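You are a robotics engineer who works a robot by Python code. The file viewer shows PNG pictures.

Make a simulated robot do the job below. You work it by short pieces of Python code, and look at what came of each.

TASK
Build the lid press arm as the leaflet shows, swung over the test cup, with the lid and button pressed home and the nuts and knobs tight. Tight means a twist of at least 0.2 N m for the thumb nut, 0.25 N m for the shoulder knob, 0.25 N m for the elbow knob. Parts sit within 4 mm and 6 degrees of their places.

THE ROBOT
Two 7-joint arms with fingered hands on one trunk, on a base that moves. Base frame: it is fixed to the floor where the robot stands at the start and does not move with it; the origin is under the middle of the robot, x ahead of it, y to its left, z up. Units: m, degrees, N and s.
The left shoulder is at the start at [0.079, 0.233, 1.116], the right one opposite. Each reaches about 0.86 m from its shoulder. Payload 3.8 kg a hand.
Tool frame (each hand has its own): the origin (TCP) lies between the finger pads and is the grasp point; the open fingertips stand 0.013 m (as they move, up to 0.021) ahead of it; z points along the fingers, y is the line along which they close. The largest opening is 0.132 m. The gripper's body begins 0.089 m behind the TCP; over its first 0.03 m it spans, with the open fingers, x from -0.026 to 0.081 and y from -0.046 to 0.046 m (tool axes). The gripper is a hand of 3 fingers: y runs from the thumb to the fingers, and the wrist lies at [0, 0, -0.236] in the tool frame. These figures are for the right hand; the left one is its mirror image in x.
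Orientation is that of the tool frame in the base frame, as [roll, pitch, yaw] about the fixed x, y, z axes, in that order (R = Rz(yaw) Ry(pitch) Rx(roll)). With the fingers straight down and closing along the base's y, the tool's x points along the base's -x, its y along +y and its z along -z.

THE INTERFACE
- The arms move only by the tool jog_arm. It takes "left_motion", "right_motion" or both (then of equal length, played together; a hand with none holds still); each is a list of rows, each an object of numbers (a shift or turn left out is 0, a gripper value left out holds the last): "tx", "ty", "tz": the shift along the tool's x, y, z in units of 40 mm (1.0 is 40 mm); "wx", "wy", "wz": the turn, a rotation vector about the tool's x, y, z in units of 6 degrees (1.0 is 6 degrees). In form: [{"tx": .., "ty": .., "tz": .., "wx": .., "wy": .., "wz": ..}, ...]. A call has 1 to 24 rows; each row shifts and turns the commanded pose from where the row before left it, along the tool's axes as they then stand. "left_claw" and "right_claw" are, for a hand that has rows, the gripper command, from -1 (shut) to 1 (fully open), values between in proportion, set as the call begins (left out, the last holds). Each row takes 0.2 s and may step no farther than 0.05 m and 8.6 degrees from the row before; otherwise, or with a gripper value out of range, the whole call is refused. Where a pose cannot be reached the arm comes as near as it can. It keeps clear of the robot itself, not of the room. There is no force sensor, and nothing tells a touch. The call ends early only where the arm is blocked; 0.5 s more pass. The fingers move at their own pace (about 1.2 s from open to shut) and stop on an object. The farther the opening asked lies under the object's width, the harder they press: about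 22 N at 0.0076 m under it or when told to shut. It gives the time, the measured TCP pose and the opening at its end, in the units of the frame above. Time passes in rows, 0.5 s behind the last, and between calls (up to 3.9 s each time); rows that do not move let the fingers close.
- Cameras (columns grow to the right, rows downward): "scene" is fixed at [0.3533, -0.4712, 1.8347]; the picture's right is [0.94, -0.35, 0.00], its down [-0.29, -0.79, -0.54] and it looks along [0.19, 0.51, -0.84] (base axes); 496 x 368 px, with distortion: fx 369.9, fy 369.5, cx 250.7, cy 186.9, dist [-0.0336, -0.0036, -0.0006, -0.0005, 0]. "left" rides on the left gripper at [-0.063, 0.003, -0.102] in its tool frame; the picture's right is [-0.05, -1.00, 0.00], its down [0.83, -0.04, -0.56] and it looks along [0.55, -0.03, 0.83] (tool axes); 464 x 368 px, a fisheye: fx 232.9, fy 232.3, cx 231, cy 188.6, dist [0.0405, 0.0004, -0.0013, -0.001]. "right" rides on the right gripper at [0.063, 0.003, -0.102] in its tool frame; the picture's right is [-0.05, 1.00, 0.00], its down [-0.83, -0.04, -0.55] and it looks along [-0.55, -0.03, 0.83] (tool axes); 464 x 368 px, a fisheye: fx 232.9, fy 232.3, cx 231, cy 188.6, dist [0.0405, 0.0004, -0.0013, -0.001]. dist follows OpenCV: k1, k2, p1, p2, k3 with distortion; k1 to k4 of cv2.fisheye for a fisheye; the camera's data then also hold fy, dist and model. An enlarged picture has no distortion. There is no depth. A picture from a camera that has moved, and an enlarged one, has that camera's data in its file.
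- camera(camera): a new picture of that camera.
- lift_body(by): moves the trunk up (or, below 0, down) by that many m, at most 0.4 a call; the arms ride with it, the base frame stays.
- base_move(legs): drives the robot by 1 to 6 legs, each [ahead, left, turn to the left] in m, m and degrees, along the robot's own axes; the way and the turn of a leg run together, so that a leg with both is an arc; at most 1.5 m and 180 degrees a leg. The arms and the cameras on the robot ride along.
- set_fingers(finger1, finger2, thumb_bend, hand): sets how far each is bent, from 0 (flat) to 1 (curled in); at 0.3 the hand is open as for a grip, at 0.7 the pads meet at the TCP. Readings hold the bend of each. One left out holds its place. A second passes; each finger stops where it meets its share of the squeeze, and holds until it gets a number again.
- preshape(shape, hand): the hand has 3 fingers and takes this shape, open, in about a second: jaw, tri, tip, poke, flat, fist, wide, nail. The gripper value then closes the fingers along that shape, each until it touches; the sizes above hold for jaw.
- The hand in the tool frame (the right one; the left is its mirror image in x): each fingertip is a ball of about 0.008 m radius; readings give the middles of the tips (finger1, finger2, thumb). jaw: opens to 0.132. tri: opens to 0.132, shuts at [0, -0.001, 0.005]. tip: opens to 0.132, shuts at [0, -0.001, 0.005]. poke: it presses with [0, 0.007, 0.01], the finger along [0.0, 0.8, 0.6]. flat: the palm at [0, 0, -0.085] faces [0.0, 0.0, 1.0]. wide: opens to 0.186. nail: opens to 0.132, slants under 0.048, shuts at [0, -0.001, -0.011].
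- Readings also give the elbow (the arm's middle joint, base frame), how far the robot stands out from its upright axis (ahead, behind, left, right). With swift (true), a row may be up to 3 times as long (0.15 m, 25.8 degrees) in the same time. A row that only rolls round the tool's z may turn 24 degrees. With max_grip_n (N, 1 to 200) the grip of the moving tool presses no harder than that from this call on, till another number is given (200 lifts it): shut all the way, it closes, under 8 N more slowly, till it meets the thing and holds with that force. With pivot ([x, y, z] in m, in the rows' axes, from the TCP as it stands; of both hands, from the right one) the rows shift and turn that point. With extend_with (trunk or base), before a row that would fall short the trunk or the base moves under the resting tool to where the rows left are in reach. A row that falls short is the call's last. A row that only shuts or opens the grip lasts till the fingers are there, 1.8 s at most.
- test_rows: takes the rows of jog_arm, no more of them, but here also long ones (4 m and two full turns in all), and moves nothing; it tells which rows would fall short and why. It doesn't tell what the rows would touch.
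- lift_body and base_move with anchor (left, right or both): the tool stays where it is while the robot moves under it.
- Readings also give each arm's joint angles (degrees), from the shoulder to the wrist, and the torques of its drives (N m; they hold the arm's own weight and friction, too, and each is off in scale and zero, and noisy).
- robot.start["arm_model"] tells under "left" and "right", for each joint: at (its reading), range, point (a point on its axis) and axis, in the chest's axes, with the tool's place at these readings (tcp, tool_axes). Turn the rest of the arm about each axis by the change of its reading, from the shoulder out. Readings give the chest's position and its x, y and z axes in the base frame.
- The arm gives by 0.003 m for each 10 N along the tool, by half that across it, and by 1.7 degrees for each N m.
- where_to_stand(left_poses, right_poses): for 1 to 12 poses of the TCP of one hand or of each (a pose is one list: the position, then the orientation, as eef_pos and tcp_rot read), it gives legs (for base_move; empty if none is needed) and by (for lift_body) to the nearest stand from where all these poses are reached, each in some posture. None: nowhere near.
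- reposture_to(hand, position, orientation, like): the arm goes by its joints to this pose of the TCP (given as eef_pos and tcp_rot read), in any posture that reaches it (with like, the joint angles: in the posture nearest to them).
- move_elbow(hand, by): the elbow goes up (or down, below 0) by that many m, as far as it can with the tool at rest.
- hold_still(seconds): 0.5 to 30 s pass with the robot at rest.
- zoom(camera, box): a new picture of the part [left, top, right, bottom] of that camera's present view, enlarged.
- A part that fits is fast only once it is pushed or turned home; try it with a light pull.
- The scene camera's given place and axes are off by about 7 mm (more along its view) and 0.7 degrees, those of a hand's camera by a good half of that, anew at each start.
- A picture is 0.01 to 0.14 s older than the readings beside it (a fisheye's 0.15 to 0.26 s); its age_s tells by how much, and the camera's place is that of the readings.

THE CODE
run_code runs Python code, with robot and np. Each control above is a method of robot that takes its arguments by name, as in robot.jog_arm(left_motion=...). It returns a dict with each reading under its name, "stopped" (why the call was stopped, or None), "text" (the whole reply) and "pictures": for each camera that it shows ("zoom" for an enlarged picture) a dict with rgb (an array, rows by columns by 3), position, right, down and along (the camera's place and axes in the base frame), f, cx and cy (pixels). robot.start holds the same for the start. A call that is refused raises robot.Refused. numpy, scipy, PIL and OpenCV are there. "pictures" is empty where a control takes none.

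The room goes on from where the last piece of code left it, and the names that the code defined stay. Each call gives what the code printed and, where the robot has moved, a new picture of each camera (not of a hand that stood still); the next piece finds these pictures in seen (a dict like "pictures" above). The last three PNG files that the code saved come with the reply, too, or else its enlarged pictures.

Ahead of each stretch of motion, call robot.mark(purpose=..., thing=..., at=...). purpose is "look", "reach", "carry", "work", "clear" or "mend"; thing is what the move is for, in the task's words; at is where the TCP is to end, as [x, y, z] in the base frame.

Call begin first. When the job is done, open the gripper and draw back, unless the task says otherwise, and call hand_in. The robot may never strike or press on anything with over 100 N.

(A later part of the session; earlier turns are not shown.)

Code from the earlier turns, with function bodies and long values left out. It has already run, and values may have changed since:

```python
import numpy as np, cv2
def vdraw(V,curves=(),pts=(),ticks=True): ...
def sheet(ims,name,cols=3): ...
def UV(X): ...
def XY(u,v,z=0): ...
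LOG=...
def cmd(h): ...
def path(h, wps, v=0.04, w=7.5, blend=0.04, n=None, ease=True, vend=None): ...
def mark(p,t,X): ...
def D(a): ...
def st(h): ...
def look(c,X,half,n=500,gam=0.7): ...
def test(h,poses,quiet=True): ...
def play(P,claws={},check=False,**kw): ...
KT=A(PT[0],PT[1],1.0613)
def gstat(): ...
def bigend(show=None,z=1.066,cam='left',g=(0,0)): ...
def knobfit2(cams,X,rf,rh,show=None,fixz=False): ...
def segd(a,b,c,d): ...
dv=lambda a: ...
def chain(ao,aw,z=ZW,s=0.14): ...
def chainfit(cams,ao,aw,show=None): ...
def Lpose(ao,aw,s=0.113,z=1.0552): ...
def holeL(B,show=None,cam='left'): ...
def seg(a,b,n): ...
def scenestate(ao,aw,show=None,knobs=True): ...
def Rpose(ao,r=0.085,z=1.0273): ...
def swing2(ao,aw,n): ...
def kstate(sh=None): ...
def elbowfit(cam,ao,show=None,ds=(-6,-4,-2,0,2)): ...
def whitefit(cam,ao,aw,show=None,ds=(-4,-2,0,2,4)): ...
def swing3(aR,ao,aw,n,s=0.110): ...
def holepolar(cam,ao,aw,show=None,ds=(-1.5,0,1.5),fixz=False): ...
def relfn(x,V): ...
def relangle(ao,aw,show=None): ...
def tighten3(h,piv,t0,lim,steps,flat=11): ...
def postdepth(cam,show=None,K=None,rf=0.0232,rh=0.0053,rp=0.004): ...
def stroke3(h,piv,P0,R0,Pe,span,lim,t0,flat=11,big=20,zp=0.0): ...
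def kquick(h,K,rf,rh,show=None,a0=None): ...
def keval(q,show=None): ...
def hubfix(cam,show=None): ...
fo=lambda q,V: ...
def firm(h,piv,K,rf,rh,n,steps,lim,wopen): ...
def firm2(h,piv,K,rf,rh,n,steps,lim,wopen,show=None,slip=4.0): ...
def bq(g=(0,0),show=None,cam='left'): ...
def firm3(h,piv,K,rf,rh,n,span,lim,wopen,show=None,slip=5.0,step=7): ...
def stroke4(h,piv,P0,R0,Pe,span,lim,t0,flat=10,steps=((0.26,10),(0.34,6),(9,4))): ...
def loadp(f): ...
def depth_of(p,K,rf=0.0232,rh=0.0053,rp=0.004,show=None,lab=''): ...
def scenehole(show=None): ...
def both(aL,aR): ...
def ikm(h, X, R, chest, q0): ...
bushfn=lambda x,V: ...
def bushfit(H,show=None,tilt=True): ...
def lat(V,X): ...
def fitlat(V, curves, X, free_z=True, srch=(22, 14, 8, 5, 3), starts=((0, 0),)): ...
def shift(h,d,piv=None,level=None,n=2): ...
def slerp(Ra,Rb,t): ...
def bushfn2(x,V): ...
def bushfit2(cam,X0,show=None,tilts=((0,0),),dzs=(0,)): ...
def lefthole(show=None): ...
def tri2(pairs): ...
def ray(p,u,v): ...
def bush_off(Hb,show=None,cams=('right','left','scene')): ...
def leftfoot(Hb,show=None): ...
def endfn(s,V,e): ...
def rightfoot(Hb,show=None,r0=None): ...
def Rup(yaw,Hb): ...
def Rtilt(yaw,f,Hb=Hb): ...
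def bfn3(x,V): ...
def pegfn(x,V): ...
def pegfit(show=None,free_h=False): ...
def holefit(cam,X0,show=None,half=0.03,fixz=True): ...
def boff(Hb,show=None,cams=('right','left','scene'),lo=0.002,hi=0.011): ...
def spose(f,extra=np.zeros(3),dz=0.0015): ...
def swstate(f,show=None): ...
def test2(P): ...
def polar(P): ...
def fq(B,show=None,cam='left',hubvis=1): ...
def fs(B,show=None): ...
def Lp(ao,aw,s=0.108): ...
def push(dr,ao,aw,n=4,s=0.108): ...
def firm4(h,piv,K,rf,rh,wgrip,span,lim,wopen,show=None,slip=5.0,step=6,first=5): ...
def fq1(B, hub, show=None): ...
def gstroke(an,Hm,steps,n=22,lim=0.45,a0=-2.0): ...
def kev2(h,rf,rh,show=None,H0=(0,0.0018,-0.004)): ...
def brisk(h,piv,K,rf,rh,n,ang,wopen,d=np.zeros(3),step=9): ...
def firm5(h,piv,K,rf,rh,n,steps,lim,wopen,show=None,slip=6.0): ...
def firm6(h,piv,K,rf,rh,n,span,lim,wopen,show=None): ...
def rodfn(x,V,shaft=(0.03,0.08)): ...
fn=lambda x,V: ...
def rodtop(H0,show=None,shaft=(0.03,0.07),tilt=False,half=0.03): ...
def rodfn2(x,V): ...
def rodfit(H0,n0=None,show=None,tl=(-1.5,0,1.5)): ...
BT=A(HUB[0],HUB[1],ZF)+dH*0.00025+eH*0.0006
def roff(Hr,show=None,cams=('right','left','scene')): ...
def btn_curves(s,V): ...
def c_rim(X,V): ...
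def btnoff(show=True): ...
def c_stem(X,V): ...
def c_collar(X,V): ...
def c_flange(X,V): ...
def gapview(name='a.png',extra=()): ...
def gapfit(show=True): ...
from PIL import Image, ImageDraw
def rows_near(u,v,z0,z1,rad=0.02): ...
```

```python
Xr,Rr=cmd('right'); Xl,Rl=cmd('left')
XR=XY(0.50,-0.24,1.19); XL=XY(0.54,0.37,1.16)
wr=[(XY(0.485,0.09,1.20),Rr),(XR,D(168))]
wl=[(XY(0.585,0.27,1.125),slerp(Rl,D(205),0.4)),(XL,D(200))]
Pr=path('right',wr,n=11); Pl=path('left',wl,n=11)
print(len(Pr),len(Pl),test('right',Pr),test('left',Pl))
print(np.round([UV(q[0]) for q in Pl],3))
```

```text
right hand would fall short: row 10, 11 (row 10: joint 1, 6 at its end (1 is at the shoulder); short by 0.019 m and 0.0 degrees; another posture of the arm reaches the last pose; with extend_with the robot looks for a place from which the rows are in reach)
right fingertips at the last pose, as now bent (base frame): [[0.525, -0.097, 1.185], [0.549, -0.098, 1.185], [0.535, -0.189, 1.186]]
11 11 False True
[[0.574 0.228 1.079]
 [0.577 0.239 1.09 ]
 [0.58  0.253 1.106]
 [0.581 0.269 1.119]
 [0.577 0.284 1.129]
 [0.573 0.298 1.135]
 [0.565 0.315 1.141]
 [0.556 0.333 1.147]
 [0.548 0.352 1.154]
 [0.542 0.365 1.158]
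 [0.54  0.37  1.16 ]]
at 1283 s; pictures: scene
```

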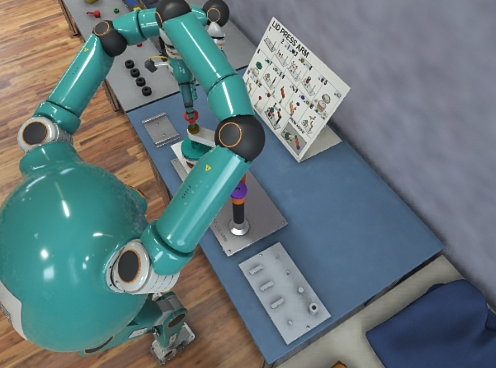

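```python
XR=XY(0.61,-0.25,1.13)
wr=[(XY(0.51,0.08,1.185),Rr),(XR,D(163))]
Pr=path('right',wr,n=12); Pl=path('left',wl,n=12)
ok=test('right',Pr) and test('left',Pl); print(ok)
if ok:
    mark('clear','lid press arm',XR)
    play({'right':Pr,'left':Pl},{'right':1.0,'left':1.0})
    st('right'); st('left')
    Va=look('scene',XY(0.50,0.06,0.98),0.24,950); Vb=look('left',XY(0.50,0.08,1.0),0.2,950)
    sheet([vdraw(Va),vdraw(Vb)],'a.png',2)
```

```text
True
right t 1286.3 uvz [ 0.6105 -0.2519  1.1295] rpy [-180.    -0.1  163. ] | meas-cmd mm [ 0.5 -1.9 -0.5] deg [-0.01  0.13  0.03] | w 0.1314
   q [129.3, 94.4, -73.6, 95.4, 113.4, -113.9, -25.7] tau [13.91, -0.6, 3.29, -2.24, -0.08, -0.1, -0.04] elbow [ 0.408 -0.429  1.234] tips [[11.8, 74.3, 4.7], [-12.2, 75.0, 5.2], [0.0, -74.5, 3.6]]
left t 1286.3 uvz [0.5415 0.3709 1.1609] rpy [ 179.8   -0.3 -159.7] | meas-cmd mm [1.5 0.9 0.9] deg [0.07 0.29 0.3 ] | w 0.132
   q [143.2, 71.8, -88.2, 81.2, -61.8, 108.8, -39.2] tau [11.2, 0.19, 5.88, -1.61, -0.03, -0.01, 0.05] elbow [0.288 0.483 1.29 ] tips [[-12.5, 74.6, 5.6], [11.5, 73.4, 5.3], [-0.4, -74.9, 3.8]]
at 1286 s; pictures: scene, right, left, a.png
```

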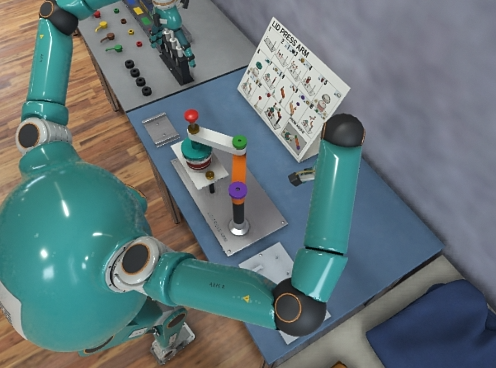

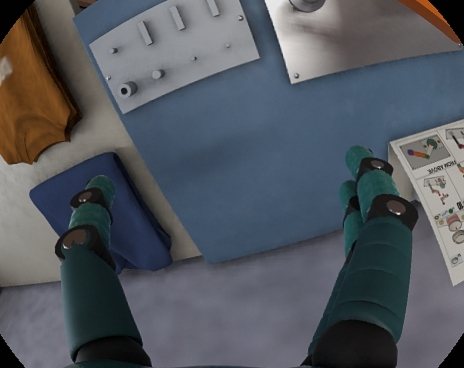

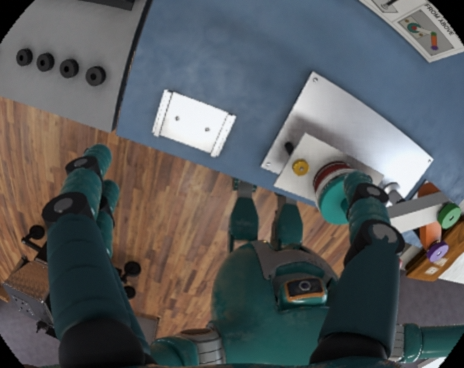

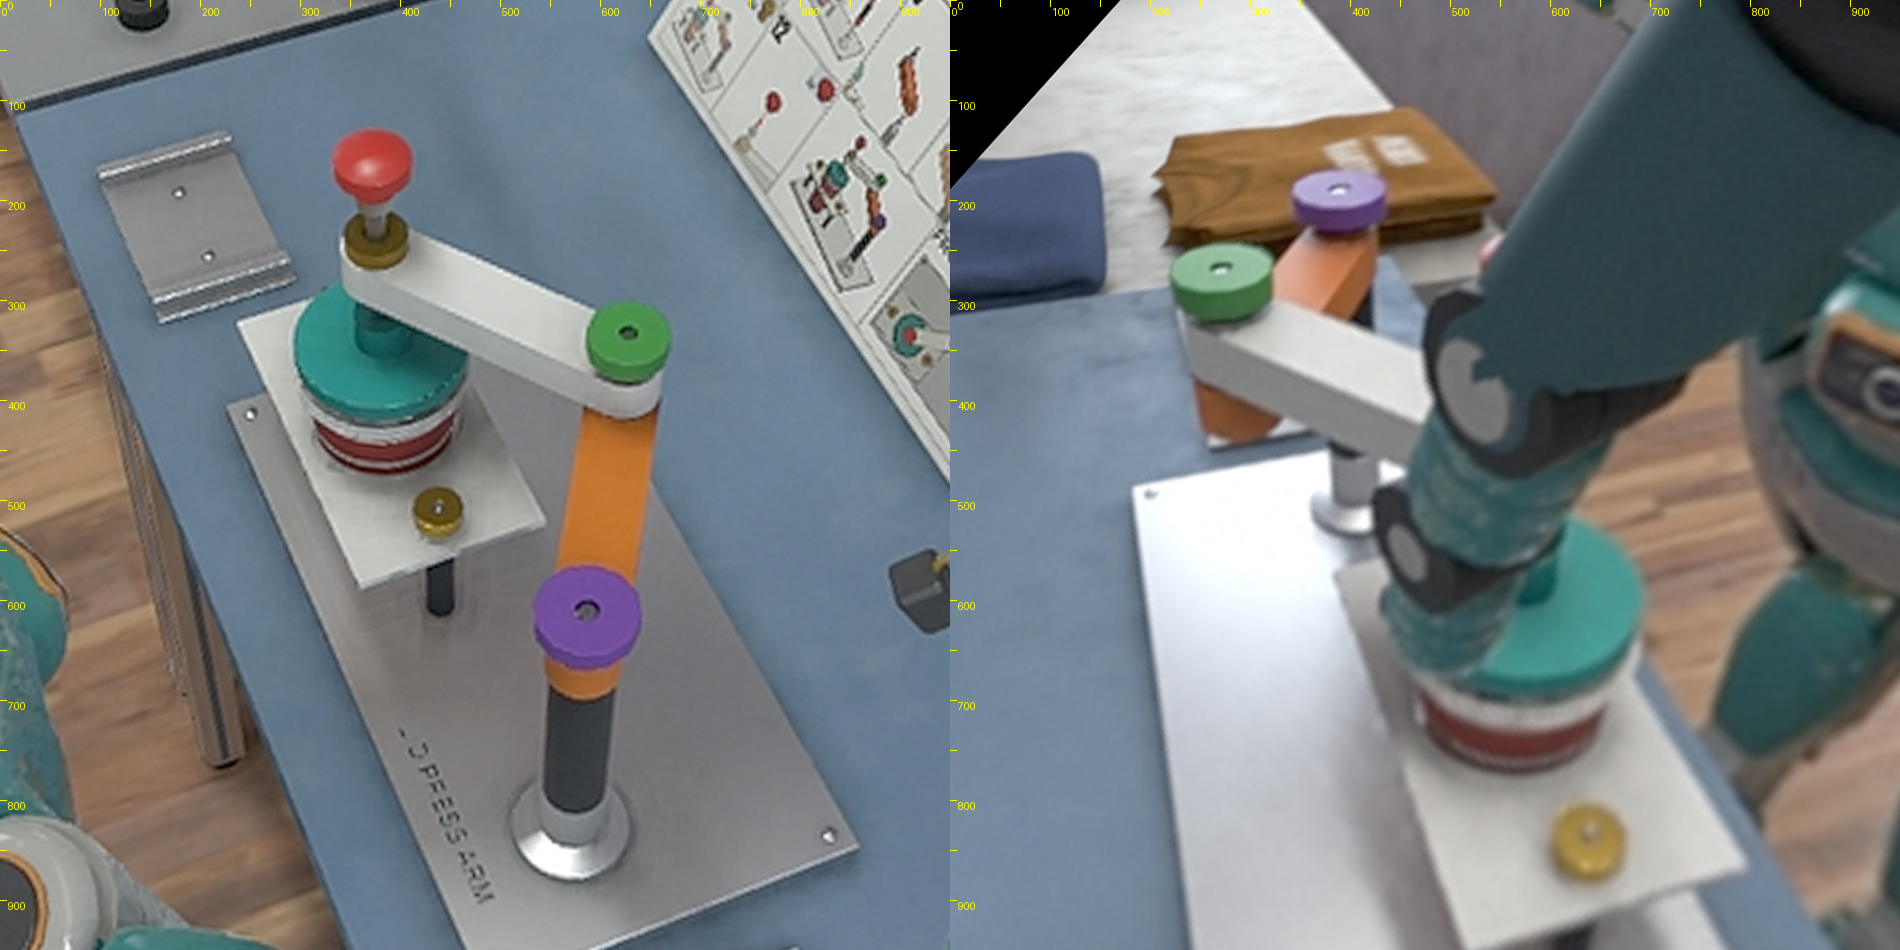

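```python
print(knobfit2(['scene'],KT,0.0232,0.0053,fixz=True))
print(knobfit2(['scene'],chain(57.8,0,1.0853,0),0.0194,0.0043,fixz=True))
print(fs(BT))
a=np.asarray(robot.start['pictures']['scene']['rgb']); b=np.asarray(robot.camera(camera='scene')['pictures']['scene']['rgb'])
S=Image.fromarray(np.hstack([a,b]).astype(np.uint8)).resize((1984,736),Image.LANCZOS); S.save('a.png')
```

```text
knob top [ 0.4938 -0.0829  1.0613] angle to table 12.7 med 0.27
(array([0.5006, 0.0121, 1.0613]), np.float64(12.69391457954146))
   knob top [0.5683 0.0356 1.0853] angle to table 16.2 med 0.49
(array([0.5512, 0.1425, 1.0853]), np.float64(16.233269689540705))
   scene: bushing - hub along 0.03 across 0.20 | orange 57.70 white 126.68 med 0.53
[-0.0002 -0.0001  0.    ]
at 1286 s; pictures: a.png
```

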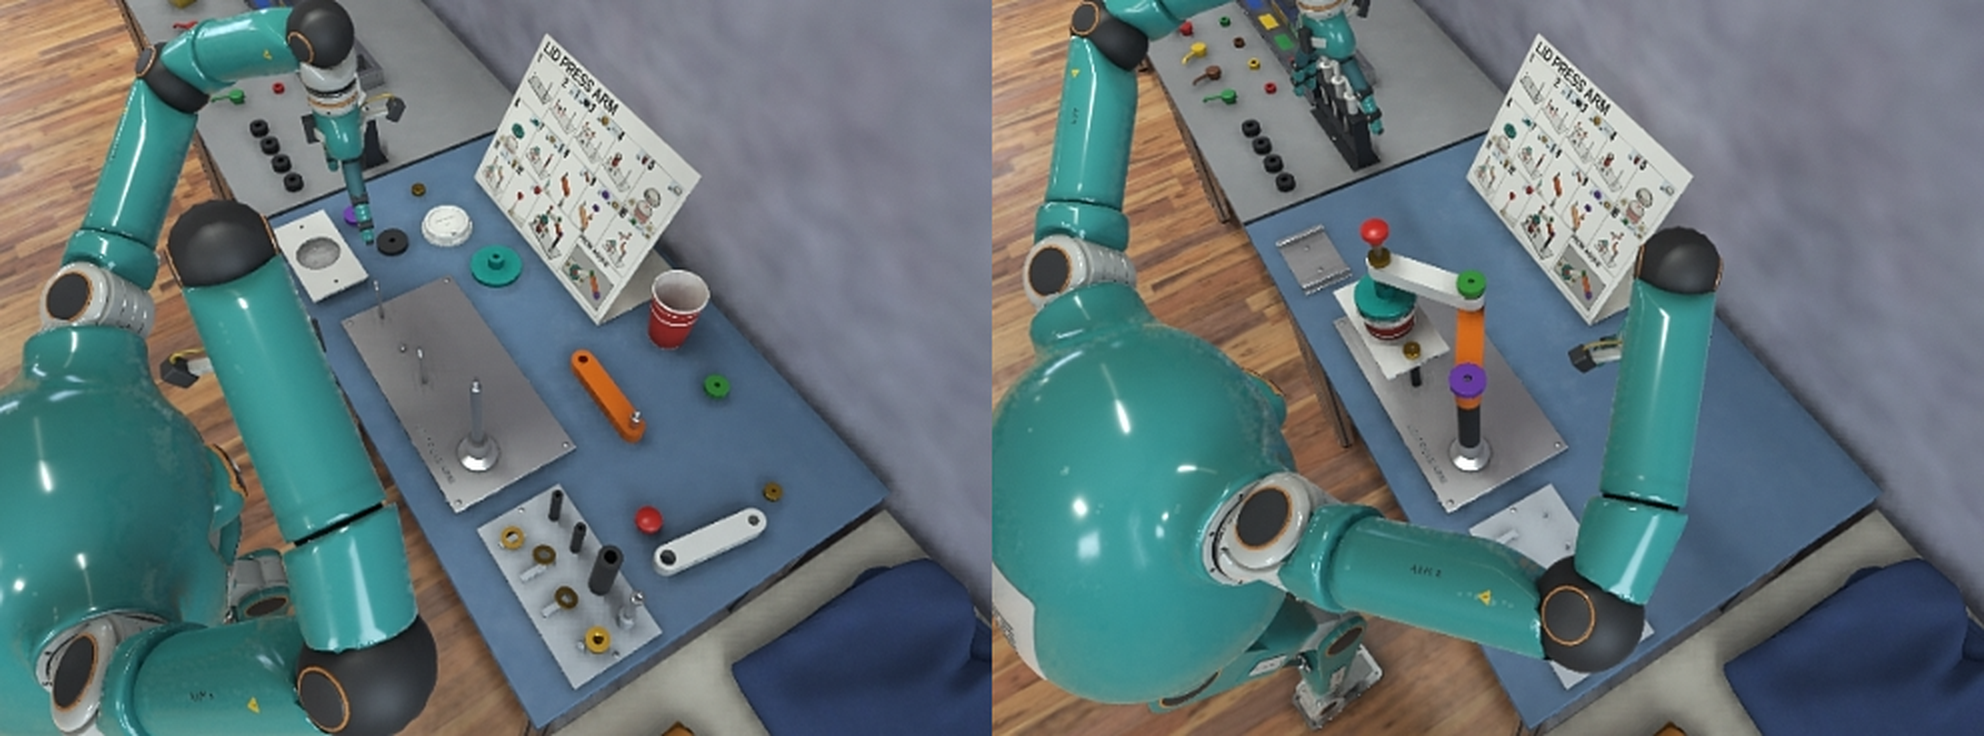

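Request:
hand_in()

```text
Handed in.
```

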